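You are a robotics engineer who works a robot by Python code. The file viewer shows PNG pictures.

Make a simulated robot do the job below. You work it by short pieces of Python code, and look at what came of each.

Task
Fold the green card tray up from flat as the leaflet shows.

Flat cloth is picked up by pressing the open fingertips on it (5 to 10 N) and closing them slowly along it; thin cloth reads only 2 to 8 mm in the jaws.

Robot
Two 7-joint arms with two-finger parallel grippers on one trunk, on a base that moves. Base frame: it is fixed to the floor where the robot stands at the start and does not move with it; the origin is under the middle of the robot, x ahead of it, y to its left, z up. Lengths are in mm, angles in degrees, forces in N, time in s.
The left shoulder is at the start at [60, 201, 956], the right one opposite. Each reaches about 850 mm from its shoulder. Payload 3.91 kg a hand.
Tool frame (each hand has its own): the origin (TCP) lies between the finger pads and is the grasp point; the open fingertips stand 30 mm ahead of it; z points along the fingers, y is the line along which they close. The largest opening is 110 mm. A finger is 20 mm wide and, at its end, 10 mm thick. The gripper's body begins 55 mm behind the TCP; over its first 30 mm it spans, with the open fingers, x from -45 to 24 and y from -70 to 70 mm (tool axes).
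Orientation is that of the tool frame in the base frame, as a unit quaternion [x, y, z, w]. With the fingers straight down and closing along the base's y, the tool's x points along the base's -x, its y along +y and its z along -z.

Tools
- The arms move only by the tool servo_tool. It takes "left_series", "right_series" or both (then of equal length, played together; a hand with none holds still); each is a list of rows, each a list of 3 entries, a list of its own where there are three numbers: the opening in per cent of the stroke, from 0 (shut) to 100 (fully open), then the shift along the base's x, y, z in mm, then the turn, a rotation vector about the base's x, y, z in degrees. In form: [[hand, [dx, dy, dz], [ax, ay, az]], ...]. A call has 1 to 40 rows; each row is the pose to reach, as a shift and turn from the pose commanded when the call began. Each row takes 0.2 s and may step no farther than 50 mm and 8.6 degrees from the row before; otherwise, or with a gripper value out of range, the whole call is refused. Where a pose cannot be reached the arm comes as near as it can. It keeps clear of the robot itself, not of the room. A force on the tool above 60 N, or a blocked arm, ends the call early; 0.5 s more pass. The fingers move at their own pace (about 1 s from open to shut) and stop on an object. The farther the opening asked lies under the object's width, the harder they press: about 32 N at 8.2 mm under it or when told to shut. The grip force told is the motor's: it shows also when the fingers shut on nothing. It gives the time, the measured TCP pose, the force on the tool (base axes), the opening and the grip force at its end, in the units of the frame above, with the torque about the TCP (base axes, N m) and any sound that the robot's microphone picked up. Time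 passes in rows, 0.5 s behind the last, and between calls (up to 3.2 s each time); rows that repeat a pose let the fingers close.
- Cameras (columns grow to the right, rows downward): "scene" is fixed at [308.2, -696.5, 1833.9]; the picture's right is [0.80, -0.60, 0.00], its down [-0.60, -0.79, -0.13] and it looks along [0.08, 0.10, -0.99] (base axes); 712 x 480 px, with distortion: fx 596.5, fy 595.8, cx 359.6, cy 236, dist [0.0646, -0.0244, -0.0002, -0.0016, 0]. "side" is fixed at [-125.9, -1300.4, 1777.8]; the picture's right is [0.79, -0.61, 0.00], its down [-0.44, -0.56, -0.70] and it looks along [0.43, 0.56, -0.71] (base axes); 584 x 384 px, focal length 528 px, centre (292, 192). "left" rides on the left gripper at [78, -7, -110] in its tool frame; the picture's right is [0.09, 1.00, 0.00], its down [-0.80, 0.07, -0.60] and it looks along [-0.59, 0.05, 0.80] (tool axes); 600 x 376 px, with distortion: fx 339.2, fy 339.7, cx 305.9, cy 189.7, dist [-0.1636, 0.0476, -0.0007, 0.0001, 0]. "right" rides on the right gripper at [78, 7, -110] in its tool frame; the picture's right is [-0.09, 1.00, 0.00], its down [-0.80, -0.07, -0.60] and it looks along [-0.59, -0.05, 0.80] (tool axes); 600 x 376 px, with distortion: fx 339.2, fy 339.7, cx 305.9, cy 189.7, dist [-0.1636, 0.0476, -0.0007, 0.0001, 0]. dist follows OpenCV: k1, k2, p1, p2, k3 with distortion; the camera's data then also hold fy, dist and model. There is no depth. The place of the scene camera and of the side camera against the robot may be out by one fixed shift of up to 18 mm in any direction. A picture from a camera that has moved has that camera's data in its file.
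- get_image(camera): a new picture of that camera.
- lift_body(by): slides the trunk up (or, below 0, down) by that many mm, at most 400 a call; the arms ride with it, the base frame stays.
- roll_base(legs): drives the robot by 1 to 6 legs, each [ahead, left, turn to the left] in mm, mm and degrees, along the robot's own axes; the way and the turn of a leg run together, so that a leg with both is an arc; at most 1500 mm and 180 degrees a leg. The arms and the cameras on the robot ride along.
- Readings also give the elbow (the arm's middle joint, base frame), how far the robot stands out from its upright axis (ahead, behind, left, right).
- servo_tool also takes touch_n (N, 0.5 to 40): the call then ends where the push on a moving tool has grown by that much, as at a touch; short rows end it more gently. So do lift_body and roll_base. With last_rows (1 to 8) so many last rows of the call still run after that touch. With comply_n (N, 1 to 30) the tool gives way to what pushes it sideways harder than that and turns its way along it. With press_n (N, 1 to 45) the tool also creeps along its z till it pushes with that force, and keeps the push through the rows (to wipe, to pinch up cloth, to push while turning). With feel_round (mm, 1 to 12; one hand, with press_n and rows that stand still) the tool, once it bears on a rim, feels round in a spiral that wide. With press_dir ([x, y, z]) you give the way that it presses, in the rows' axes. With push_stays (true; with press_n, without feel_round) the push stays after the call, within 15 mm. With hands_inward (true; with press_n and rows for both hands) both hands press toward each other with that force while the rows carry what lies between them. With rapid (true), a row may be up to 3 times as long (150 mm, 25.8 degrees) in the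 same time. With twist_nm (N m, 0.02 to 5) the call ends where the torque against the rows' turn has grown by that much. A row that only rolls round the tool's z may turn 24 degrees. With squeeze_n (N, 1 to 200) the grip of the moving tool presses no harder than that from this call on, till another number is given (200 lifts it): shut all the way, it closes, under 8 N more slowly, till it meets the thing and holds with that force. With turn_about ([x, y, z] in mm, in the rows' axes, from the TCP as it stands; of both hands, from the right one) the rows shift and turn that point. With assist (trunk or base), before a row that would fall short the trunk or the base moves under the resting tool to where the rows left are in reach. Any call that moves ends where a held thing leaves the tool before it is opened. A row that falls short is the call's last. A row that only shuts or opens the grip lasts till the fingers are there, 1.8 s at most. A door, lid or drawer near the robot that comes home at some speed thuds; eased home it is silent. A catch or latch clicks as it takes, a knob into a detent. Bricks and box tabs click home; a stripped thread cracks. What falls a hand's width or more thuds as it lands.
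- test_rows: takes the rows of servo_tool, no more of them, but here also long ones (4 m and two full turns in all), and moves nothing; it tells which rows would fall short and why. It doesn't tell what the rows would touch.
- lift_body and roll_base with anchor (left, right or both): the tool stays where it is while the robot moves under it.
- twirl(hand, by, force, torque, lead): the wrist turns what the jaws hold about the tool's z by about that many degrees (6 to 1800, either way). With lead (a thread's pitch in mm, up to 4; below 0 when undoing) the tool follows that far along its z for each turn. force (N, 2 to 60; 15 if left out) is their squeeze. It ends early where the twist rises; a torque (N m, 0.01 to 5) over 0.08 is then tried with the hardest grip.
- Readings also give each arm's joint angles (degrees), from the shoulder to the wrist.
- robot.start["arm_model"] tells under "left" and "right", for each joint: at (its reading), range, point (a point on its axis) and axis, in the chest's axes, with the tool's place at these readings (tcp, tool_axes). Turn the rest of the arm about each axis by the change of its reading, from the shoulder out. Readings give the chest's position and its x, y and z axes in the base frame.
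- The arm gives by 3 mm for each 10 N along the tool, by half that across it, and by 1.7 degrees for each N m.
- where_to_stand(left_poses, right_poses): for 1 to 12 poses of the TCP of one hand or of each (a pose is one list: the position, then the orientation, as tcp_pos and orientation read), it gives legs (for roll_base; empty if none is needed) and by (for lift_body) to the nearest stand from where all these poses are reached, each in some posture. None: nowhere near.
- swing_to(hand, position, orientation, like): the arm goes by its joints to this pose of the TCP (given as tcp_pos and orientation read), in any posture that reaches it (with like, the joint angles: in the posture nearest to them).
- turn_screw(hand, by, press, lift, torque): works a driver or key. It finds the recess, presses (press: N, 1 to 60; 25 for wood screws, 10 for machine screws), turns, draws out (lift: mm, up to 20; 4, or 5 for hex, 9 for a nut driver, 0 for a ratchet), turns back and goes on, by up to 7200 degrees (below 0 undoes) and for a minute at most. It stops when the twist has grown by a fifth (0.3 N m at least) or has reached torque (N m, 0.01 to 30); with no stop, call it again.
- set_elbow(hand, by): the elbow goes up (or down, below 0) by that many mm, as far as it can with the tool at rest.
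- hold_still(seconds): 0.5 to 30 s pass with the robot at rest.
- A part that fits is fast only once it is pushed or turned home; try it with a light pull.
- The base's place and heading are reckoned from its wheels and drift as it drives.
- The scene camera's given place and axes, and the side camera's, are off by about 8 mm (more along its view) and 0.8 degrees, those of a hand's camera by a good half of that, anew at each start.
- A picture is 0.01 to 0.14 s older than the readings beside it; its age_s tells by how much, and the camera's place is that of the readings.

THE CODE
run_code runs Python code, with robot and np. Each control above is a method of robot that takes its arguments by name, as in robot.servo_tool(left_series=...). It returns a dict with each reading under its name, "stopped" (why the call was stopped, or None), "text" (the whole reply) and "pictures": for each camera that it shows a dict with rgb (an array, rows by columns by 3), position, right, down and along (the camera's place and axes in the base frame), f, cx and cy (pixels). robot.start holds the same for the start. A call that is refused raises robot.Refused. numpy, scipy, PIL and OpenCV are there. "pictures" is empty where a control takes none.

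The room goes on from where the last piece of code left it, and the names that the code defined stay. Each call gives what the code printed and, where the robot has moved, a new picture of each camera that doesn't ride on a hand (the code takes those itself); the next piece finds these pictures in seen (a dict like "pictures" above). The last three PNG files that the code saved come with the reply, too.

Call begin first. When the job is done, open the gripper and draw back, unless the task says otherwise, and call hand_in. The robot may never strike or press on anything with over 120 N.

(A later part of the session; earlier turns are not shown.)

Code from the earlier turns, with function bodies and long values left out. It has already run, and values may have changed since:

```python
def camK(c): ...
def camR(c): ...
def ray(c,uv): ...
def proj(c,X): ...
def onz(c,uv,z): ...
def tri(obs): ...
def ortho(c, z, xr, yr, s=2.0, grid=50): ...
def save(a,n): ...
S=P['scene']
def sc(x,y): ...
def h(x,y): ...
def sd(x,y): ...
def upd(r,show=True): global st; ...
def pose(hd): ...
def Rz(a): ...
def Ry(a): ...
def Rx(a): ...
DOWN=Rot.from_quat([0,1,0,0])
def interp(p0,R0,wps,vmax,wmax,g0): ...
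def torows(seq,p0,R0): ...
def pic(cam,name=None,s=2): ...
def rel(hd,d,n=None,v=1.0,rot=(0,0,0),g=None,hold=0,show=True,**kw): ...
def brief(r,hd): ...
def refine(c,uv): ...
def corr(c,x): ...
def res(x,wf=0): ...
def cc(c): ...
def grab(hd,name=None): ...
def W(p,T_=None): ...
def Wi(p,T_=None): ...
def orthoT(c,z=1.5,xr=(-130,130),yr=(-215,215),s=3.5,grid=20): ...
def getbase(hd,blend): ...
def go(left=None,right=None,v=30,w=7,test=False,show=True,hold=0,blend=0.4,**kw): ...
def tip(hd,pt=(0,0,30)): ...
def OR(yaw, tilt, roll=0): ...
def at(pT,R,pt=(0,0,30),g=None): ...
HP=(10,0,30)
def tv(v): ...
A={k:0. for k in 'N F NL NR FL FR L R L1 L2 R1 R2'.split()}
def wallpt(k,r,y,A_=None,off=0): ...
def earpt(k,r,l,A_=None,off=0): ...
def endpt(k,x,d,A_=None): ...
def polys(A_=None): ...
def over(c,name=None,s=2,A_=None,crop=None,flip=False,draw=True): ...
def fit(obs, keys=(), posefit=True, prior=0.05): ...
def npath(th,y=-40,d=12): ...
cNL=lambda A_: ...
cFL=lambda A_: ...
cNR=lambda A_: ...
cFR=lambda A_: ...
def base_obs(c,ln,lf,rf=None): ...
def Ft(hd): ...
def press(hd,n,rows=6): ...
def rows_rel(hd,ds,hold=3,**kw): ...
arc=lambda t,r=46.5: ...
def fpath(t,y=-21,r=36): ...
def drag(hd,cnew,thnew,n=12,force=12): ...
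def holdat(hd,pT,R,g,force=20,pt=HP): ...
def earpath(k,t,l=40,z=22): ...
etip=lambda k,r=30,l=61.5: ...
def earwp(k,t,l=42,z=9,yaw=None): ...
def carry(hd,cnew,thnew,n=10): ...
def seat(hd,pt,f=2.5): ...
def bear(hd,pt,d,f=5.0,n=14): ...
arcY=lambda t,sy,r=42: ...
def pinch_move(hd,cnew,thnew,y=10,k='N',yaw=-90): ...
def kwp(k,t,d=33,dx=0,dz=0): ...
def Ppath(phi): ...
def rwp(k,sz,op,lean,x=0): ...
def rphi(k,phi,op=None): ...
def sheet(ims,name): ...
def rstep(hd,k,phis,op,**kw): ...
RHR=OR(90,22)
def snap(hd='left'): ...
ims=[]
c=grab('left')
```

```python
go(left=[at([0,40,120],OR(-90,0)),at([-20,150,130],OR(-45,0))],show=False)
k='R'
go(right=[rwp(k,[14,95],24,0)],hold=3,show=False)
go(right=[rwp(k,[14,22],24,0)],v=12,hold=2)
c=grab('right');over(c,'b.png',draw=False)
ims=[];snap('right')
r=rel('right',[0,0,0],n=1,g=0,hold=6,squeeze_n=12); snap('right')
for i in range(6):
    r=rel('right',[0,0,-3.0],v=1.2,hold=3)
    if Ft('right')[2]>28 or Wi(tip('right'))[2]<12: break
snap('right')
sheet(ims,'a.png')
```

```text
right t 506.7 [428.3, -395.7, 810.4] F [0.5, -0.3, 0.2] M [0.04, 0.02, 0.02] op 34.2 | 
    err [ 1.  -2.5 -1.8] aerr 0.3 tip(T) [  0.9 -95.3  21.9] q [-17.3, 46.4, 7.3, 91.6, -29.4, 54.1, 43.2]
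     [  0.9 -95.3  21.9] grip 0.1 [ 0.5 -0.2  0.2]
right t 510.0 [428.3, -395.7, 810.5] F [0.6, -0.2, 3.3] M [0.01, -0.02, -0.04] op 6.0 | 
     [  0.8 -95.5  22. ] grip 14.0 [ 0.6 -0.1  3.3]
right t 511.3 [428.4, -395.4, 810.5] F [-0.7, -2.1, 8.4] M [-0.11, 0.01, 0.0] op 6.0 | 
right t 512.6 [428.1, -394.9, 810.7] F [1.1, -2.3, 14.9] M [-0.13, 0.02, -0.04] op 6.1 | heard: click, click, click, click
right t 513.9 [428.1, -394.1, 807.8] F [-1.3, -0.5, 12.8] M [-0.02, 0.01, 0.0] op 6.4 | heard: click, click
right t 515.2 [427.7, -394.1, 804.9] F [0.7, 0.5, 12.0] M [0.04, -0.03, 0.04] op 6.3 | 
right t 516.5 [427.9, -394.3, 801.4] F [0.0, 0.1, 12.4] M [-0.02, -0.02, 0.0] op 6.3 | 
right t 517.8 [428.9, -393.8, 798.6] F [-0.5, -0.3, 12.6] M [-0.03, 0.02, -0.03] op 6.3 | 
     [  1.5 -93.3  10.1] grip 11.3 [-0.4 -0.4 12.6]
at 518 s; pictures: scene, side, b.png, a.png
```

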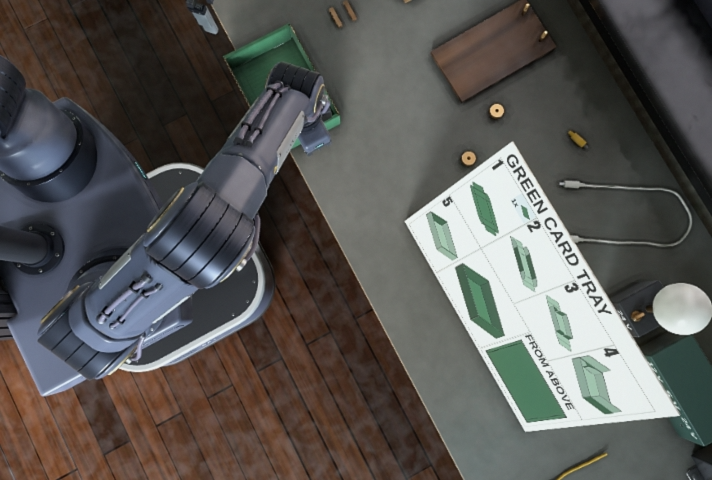

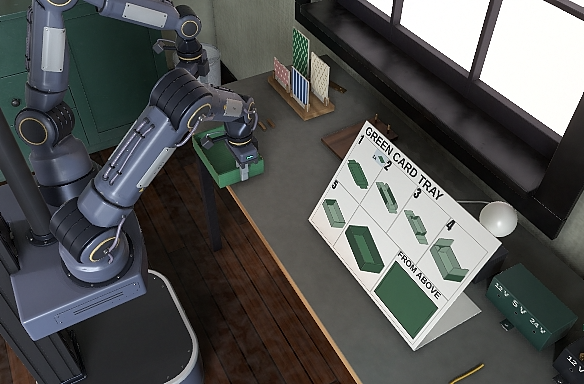

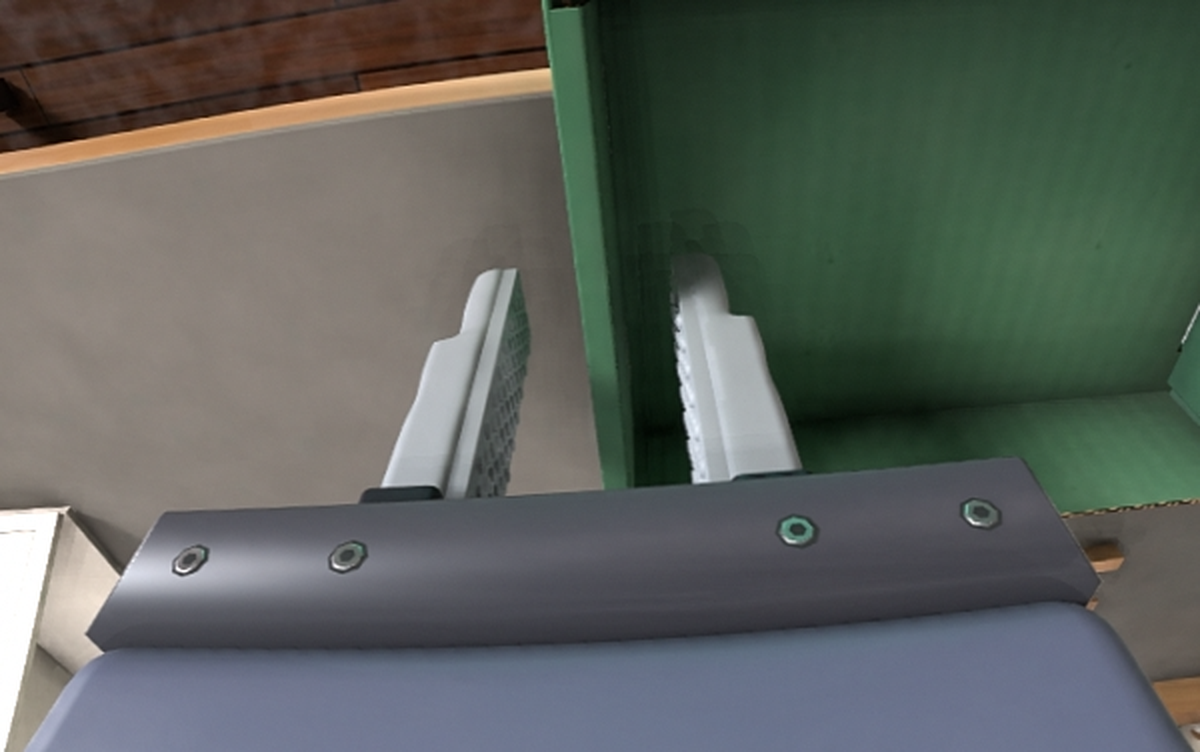

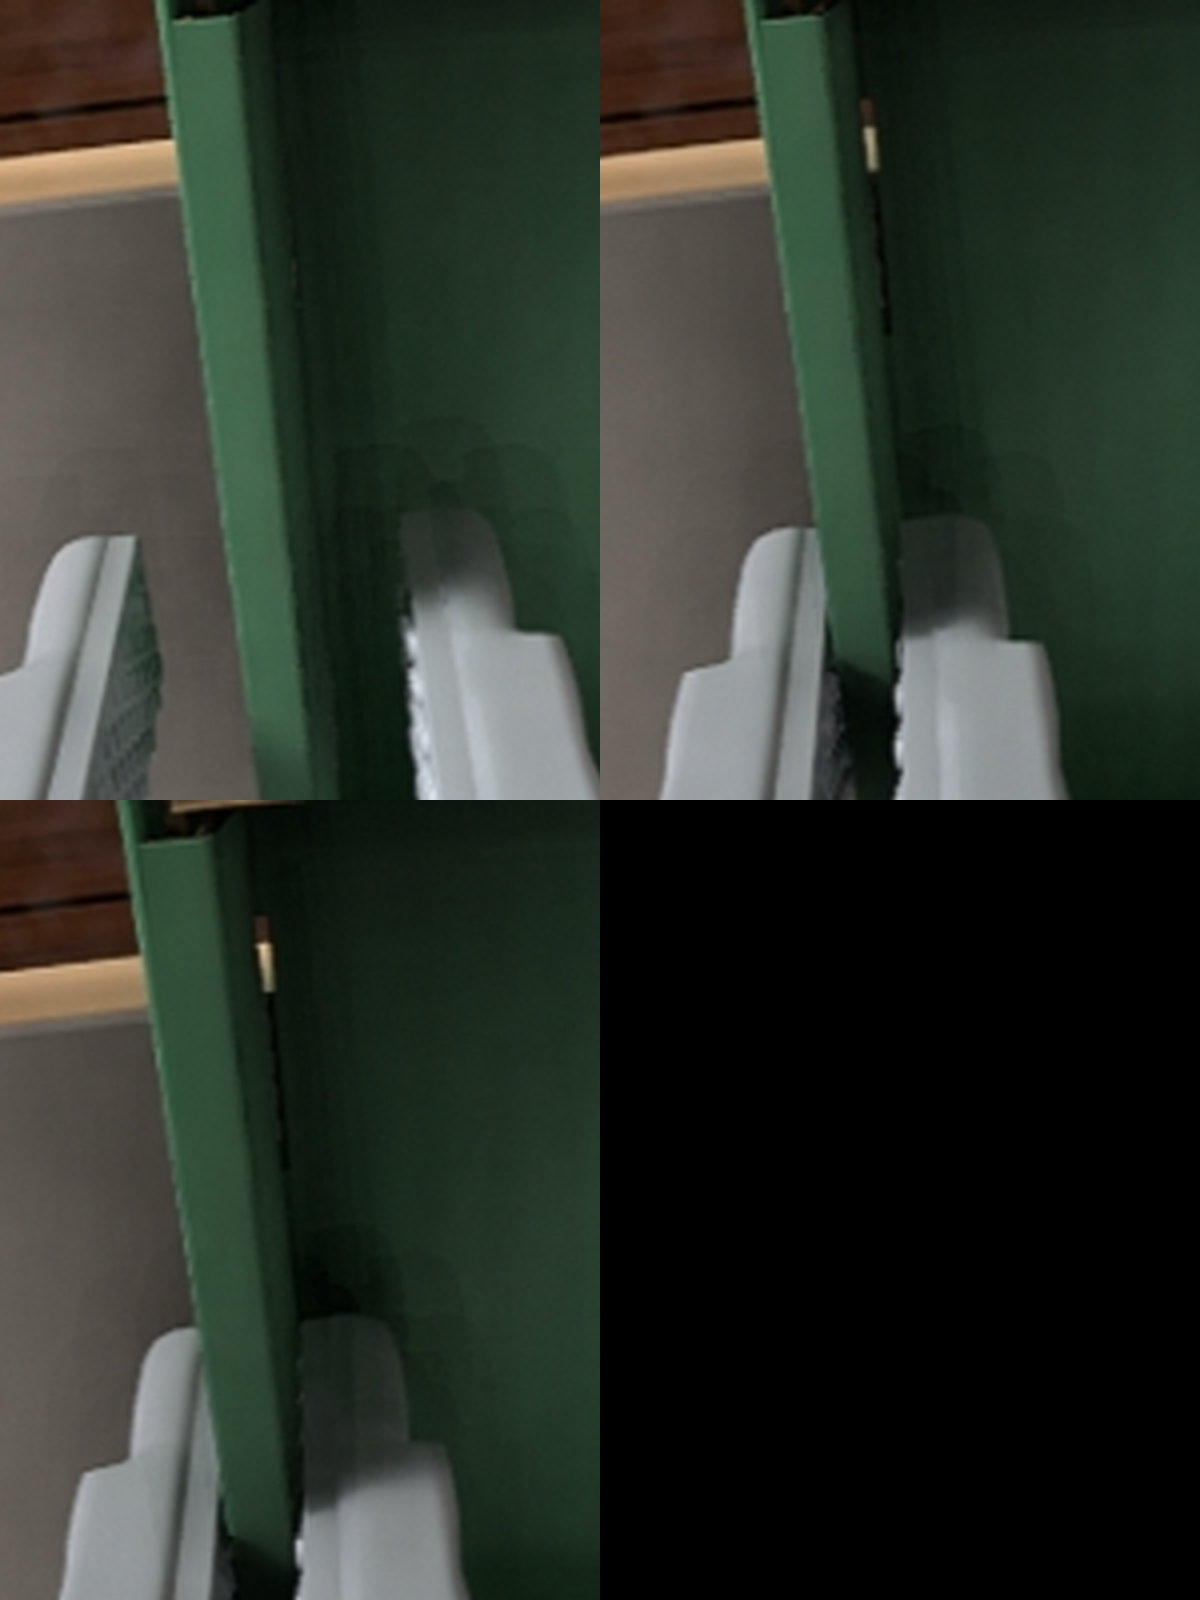

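```python
ims=[];snap('right')
r=rel('right',[0,0,0],n=1,g=20/1.1,hold=4); snap('right')
r=upd(robot.hold_still(seconds=5),False);brief(r,'right'); snap('right')
sheet(ims,'a.png')
```

```text
[  1.5 -93.3  10.1] grip 11.3 [-0.4 -0.4 12.6]
right t 519.8 [429.3, -393.9, 798.2] F [0.6, 0.0, 0.1] M [0.01, 0.02, -0.01] op 20.1 | 
     [  1.8 -93.4   9.7] grip 0.1 [0.6 0.1 0.1]
right t 524.8 [429.3, -393.9, 798.1] F [-0.5, 0.1, -0.1] M [0.01, -0.01, 0.01] op 20.1 | 
     [  1.8 -93.4   9.6] grip 0.1 [-0.5  0.  -0.1]
at 525 s; pictures: scene, side, a.png
```

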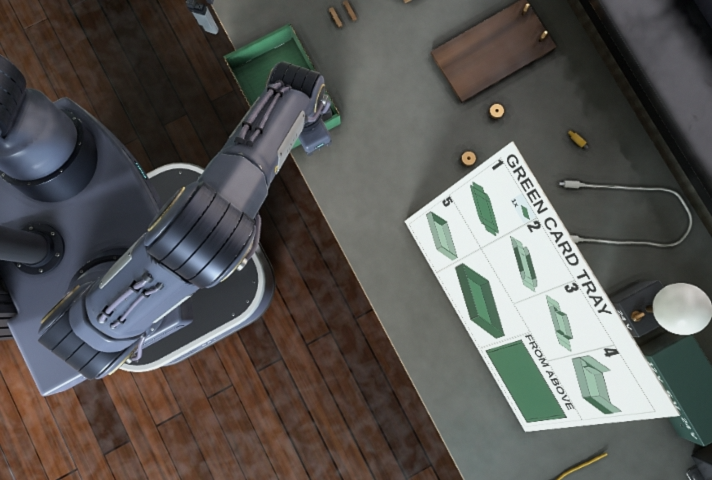

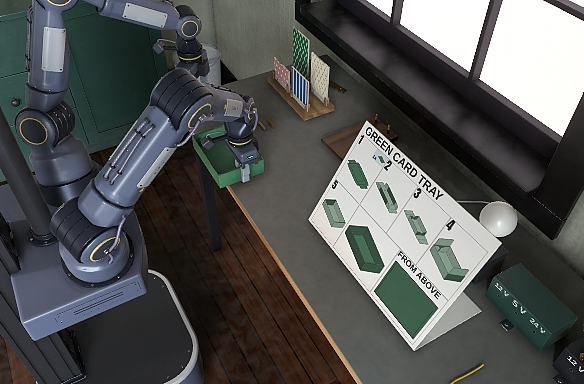

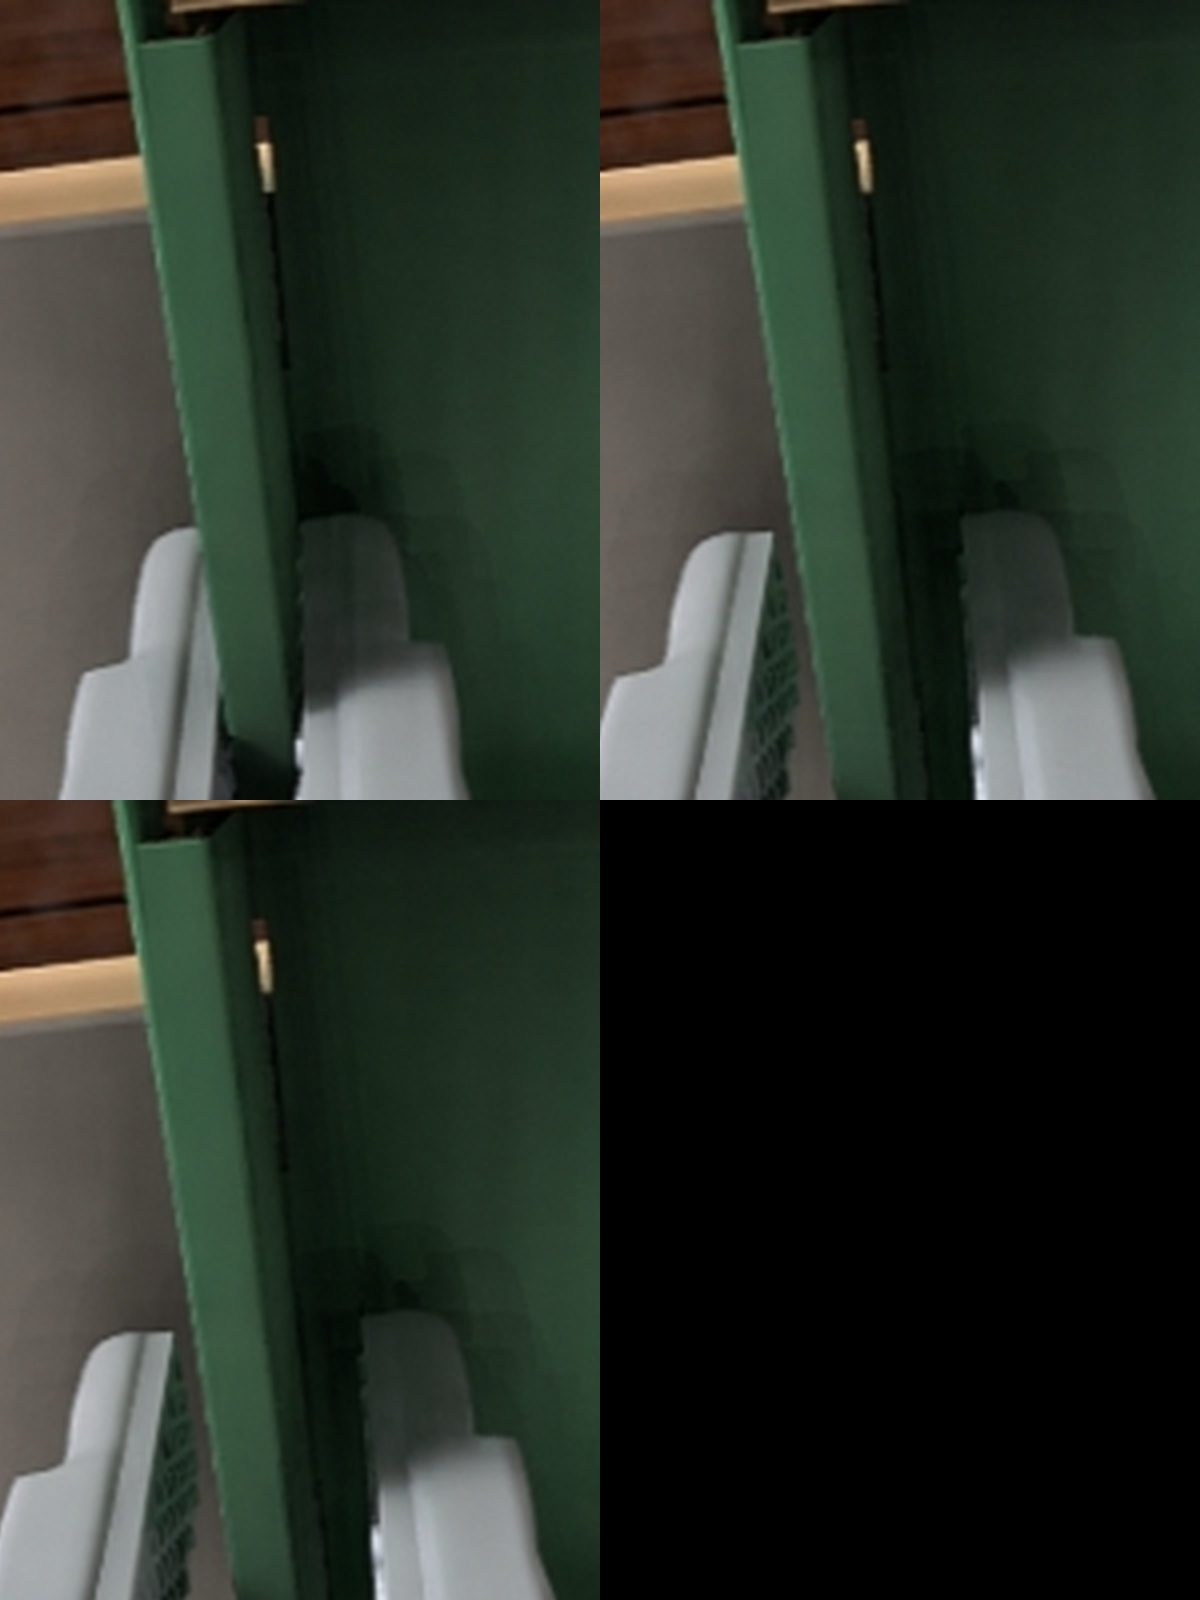

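```python
rel('right',[0,0,0],n=1,g=40/1.1,hold=3,squeeze_n=200)
rel('right',[0,0,75],v=15)
go(right=[([270,-620,980],Rz(-8)*DOWN,100)],show=False)
go(left=[at([-45,10,150],OR(0,0),g=100)],hold=3)
cl=grab('left');over(cl,'a.png')
```

```text
right t 526.1 [428.7, -394.0, 798.4] F [-0.2, 0.8, -0.1] M [0.03, -0.01, -0.01] op 40.2 | 
right t 527.7 [425.9, -393.9, 868.9] F [0.5, 0.8, 0.2] M [0.01, 0.01, -0.01] op 40.2 | 
left t 533.0 [396.9, -285.7, 941.2] F [0.1, -0.7, -0.9] M [0.01, -0.02, 0.01] op 110.3 | 
    err [-1.7 -1.5  2.7] aerr 0.1 tip(T) [-46.6   8.5 152.7] q [-57.2, 33.6, -42.3, 94.8, 3.1, 65.7, 16.8]
at 533 s; pictures: scene, side, a.png
```

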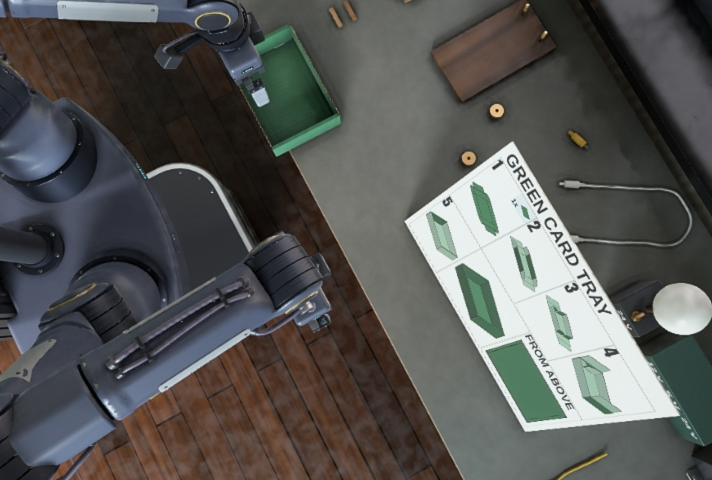

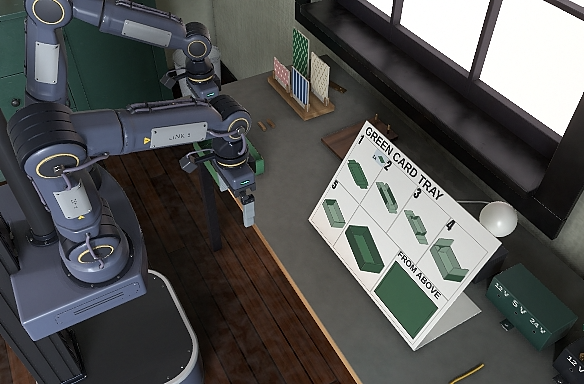

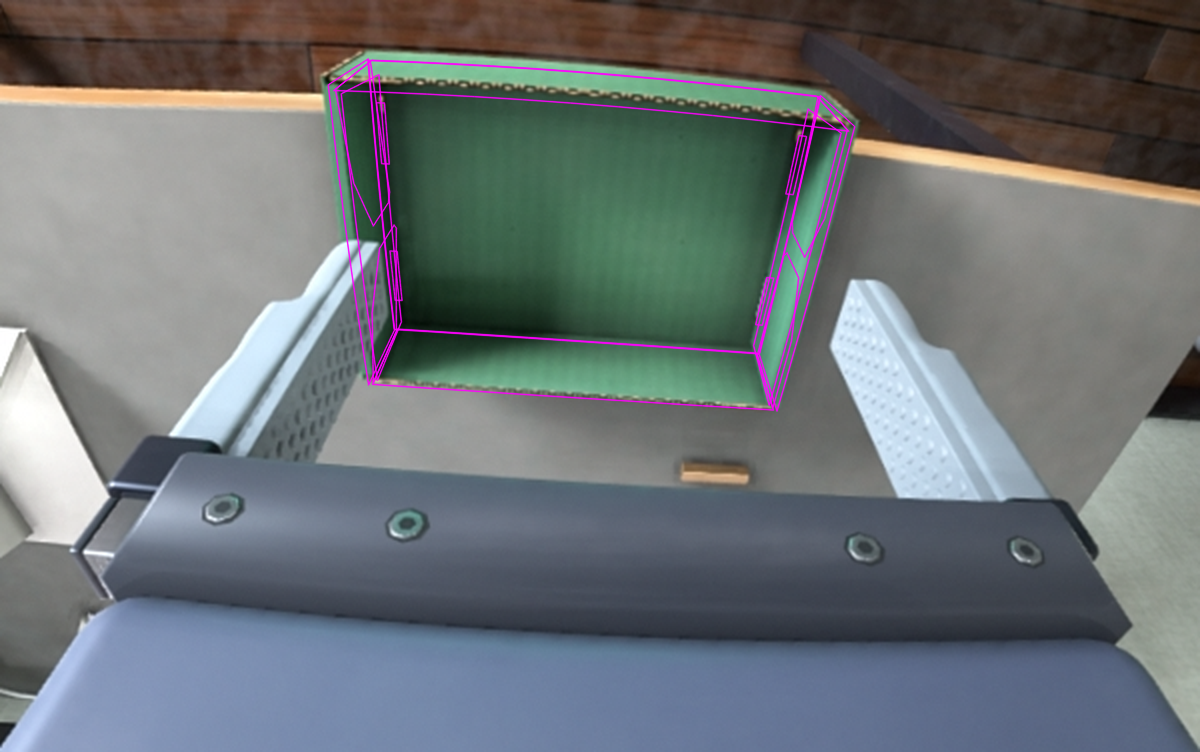

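```python
fit([(cl,(366,52),(-66.5,-95,1)),(cl,(823,90),(-66.5,95,1)),(cl,(329,78),cNR),(cl,(851,122),cNL),(cl,(776,407),cFL),(cl,(368,378),cFR)],['N','F'],prior=0.01)
go(left=[at([-60,10,130],OR(-90,0),g=25)],show=False)
pinch_move('left',[486,-402],-8.0)
go(left=[at([-45,0,150],OR(0,0),g=100)],hold=3)
cl=grab('left');over(cl,'a.png',draw=False)
```

```text
shift [-2.5 -0.3] dth -0.20 {'N': np.float64(90.4), 'F': np.float64(89.4)} res [ 0.5 -0.2 -1.1 -0.   1.4  0.1 -0.4 -0.4 -1.6 -0.8  1.   0.2]
T {'c': array([ 439.3, -301.2,  758.5]), 'th': np.float64(-8.897917812320049)}
left t 538.8 [375.6, -281.6, 808.5] F [-0.2, 0.9, -0.1] M [-0.03, -0.02, 0.0] op 27.2 | 
    err [ 1.6 -0.5  0. ] aerr 0.1 tip(T) [-65.9   9.5  20. ] q [-37.7, 39.2, -19.3, 108.5, -10.0, 41.7, -61.1]
left t 542.0 [373.7, -282.0, 808.8] F [-0.1, 0.4, 0.3] M [-0.01, -0.01, -0.02] op 1.8 | 
left t 544.5 [422.4, -384.4, 808.1] F [0.3, 0.5, 1.0] M [0.06, -0.11, 0.01] op 1.8 | 
left t 550.7 [443.3, -396.0, 938.1] F [-0.7, 0.0, -0.3] M [0.0, -0.02, 0.03] op 110.2 | 
    err [ 1.9 -0.  -0.4] aerr 0.4 tip(T) [-43.2   0.2 149.6] q [-54.1, 51.3, -38.5, 70.9, 11.2, 74.4, 21.6]
at 551 s; pictures: scene, side, a.png
```

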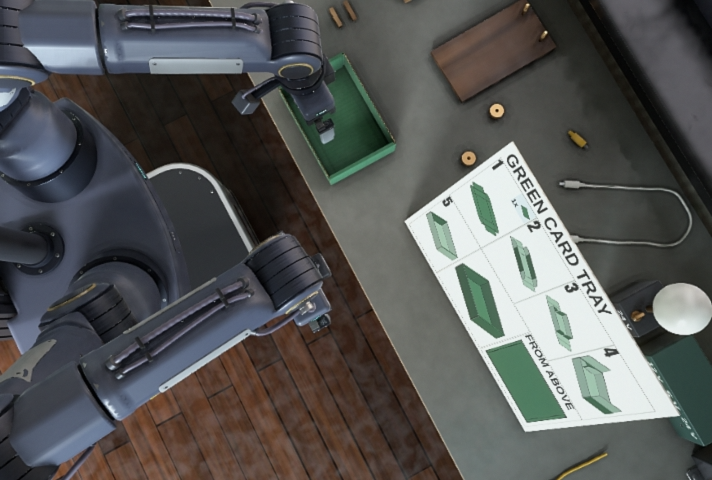

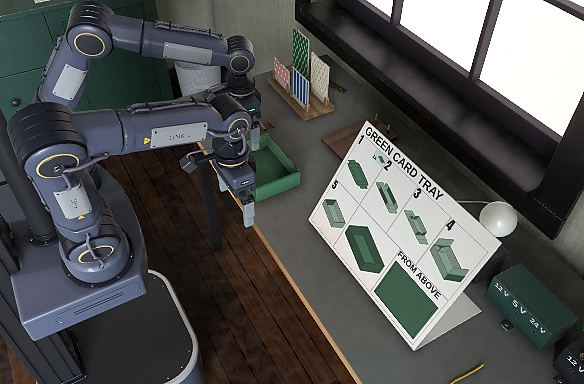

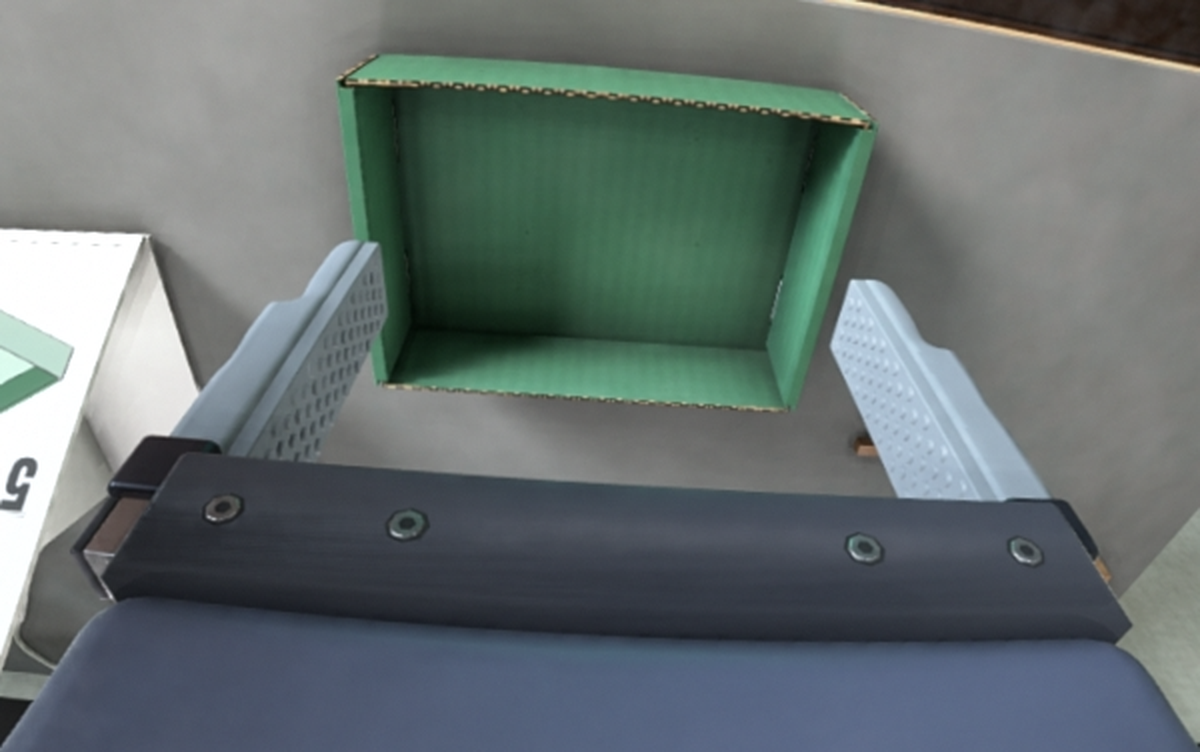

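```python
ims=[]
for y in (-65,80):
    go(left=[at([0,y,66],OR(0,0),g=100)],hold=3,show=False)
    c=grab('left'); ims.append(over(c,s=4,draw=False,crop=(205,0,405,230)))
sheet(ims,'a.png')
go(left=[at([0,0,110],OR(0,0)),at([0,-20,110],OR(-90,0),g=100),at([0,-62,62],OR(-90,0),g=100)],hold=3,show=False)
c=grab('left');over(c,'b.png',draw=False,s=4,crop=(150,60,470,240))
```

```text
at 559 s; pictures: scene, side, a.png, b.png
```

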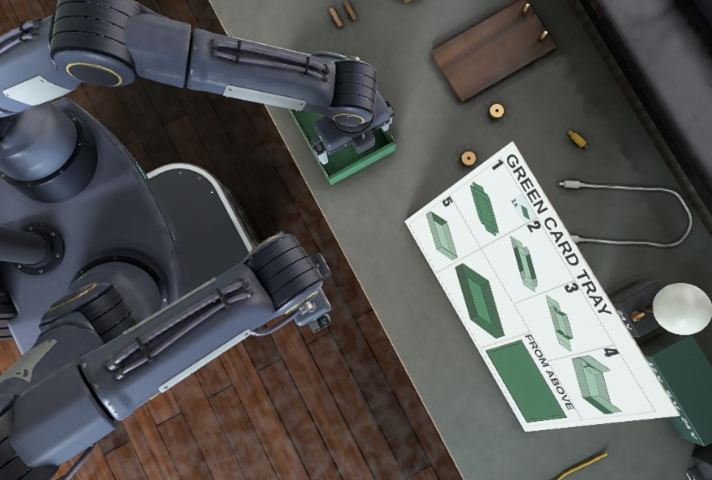

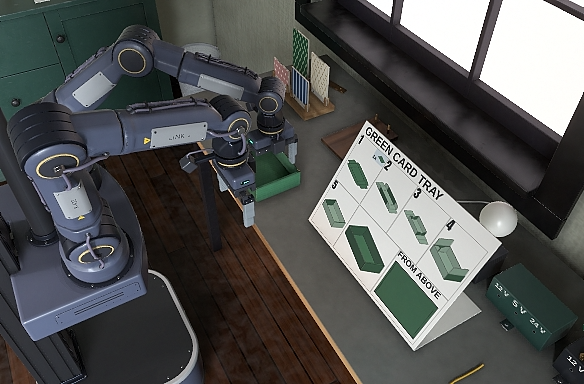

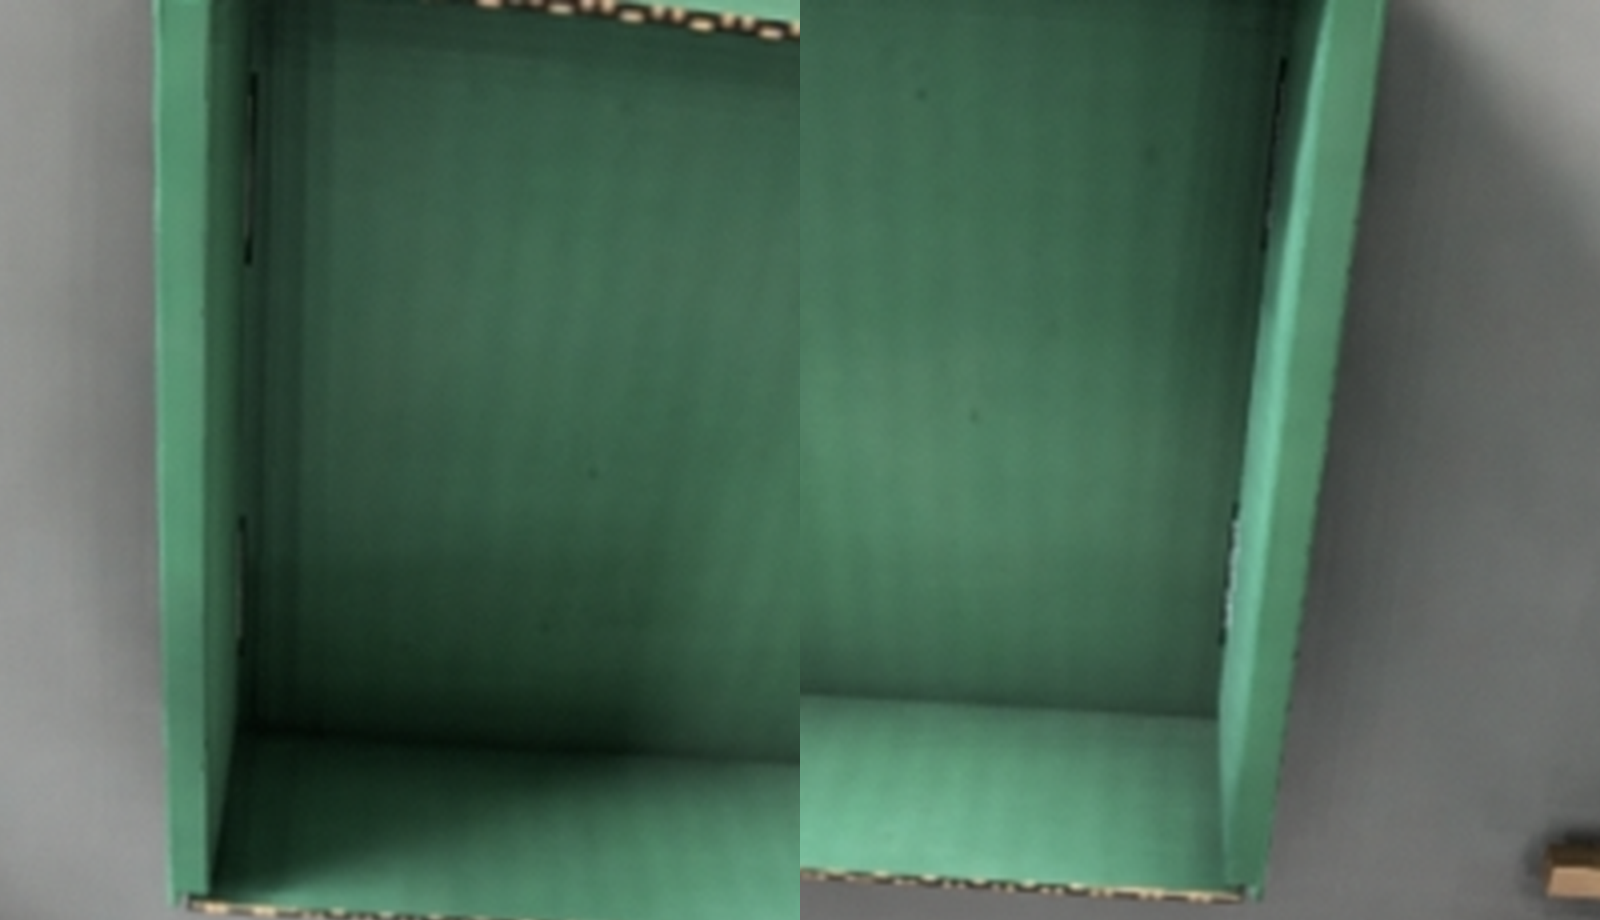

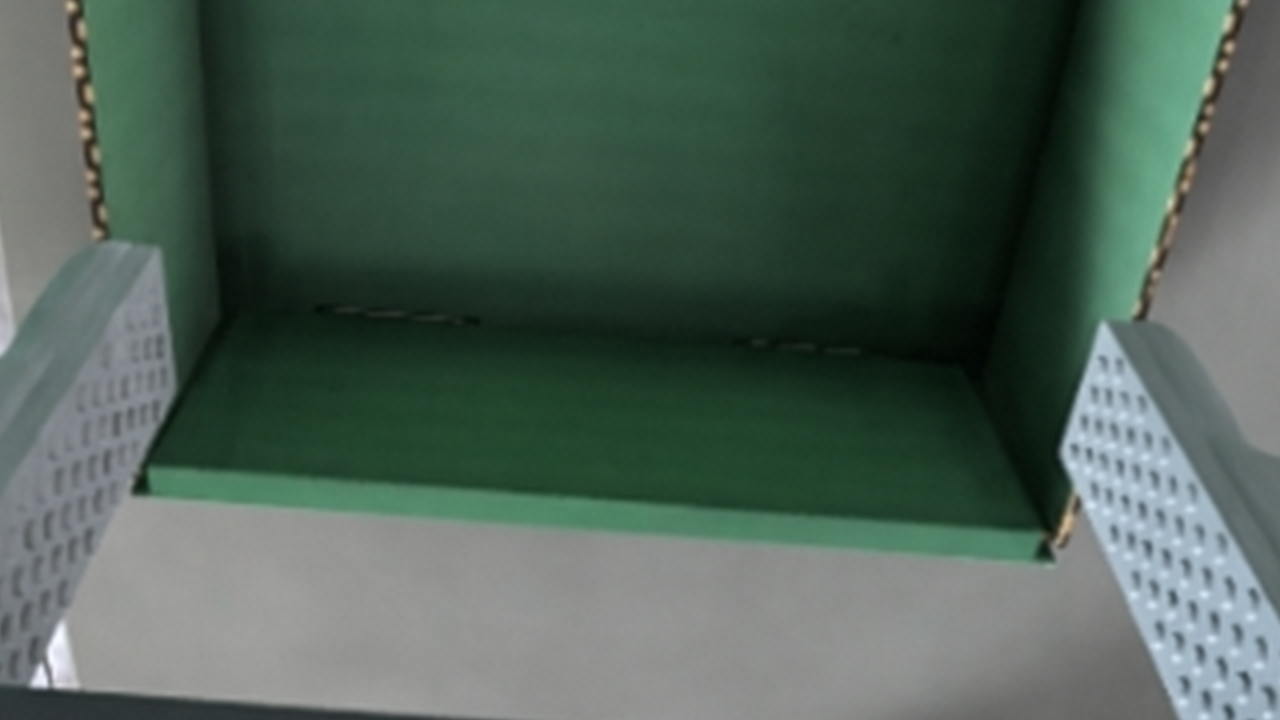

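```python
go(left=[at([0,-30,130],OR(-90,0)),at([-45,0,150],OR(0,0),g=100)],hold=1,show=False)
r=upd(robot.hold_still(seconds=15),False);brief(r,'left')
cl=grab('left');over(cl,'a.png',draw=False,s=4,crop=(150,10,460,220),flip=True)
go(left=[([300,-130,1030],Rz(-8)*DOWN,100)],right=[([220,-620,1030],Rz(-8)*DOWN,100)],hold=2)
c=pic('scene')
save(np.hstack([S['rgb'],c['rgb']]),'b.png')
```

```text
left t 577.5 [442.1, -395.8, 938.9] F [0.0, 1.1, -0.9] M [-0.01, 0.03, 0.01] op 110.2 | 
left t 581.0 [301.6, -129.0, 1031.1] F [0.6, -0.8, -0.5] M [-0.01, 0.03, -0.02] op 110.2 | 
    err [1.4 1.2 1.1] aerr 0.3 tip(T) [-220.5  244.6  242.6] q [-73.4, -8.5, -48.0, 108.6, -24.3, 86.5, 29.8]
right t 581.0 [219.9, -619.6, 1029.0] F [-0.1, 0.5, -0.5] M [0.0, 0.0, -0.01] op 109.8 | 
    err [-0.2  0.4 -1. ] aerr 0.3 tip(T) [-233.3 -252.6  240.5] q [0.3, -10.7, 2.5, 108.0, -19.9, 83.9, 4.3]
at 581 s; pictures: scene, side, a.png, b.png
```

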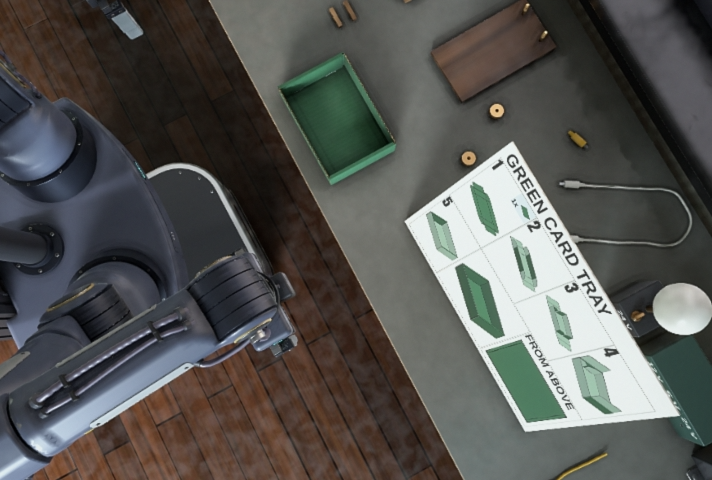

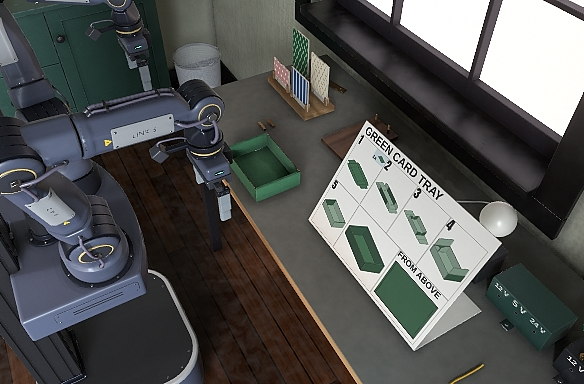

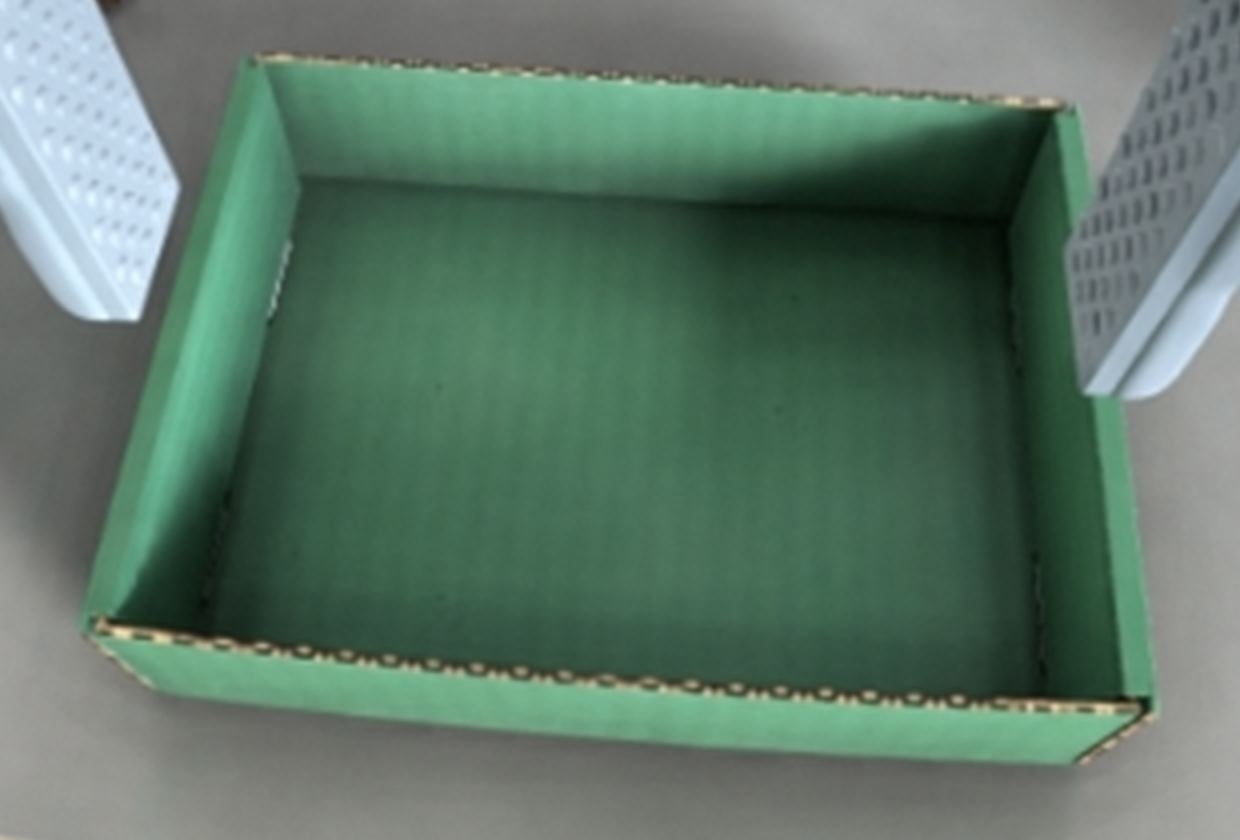

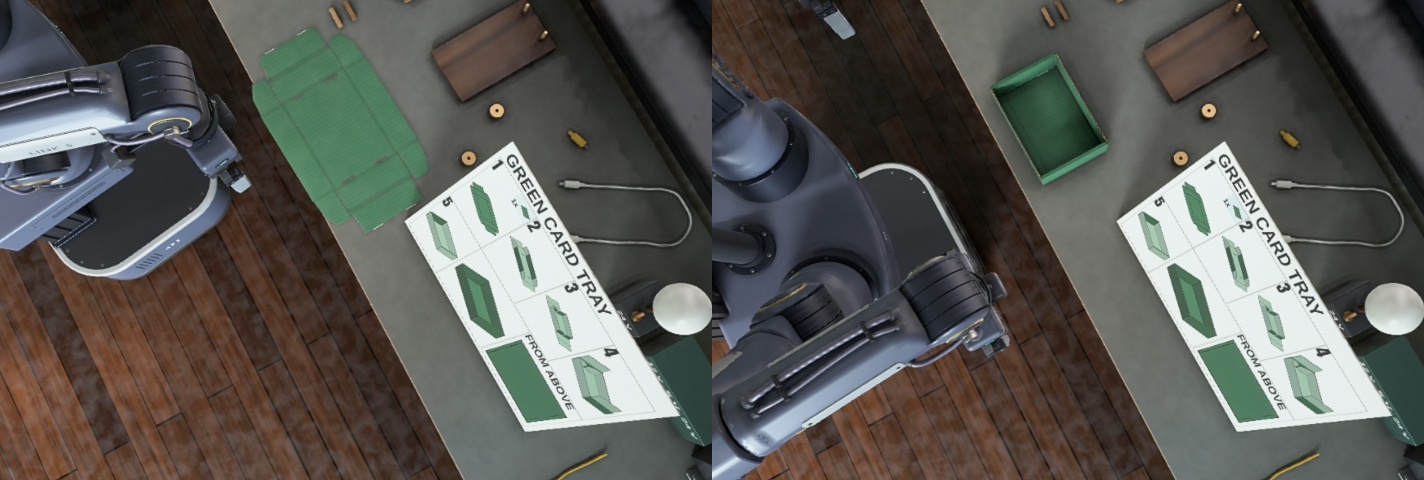

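Request:
hand_in()

```text
Handed in.
```

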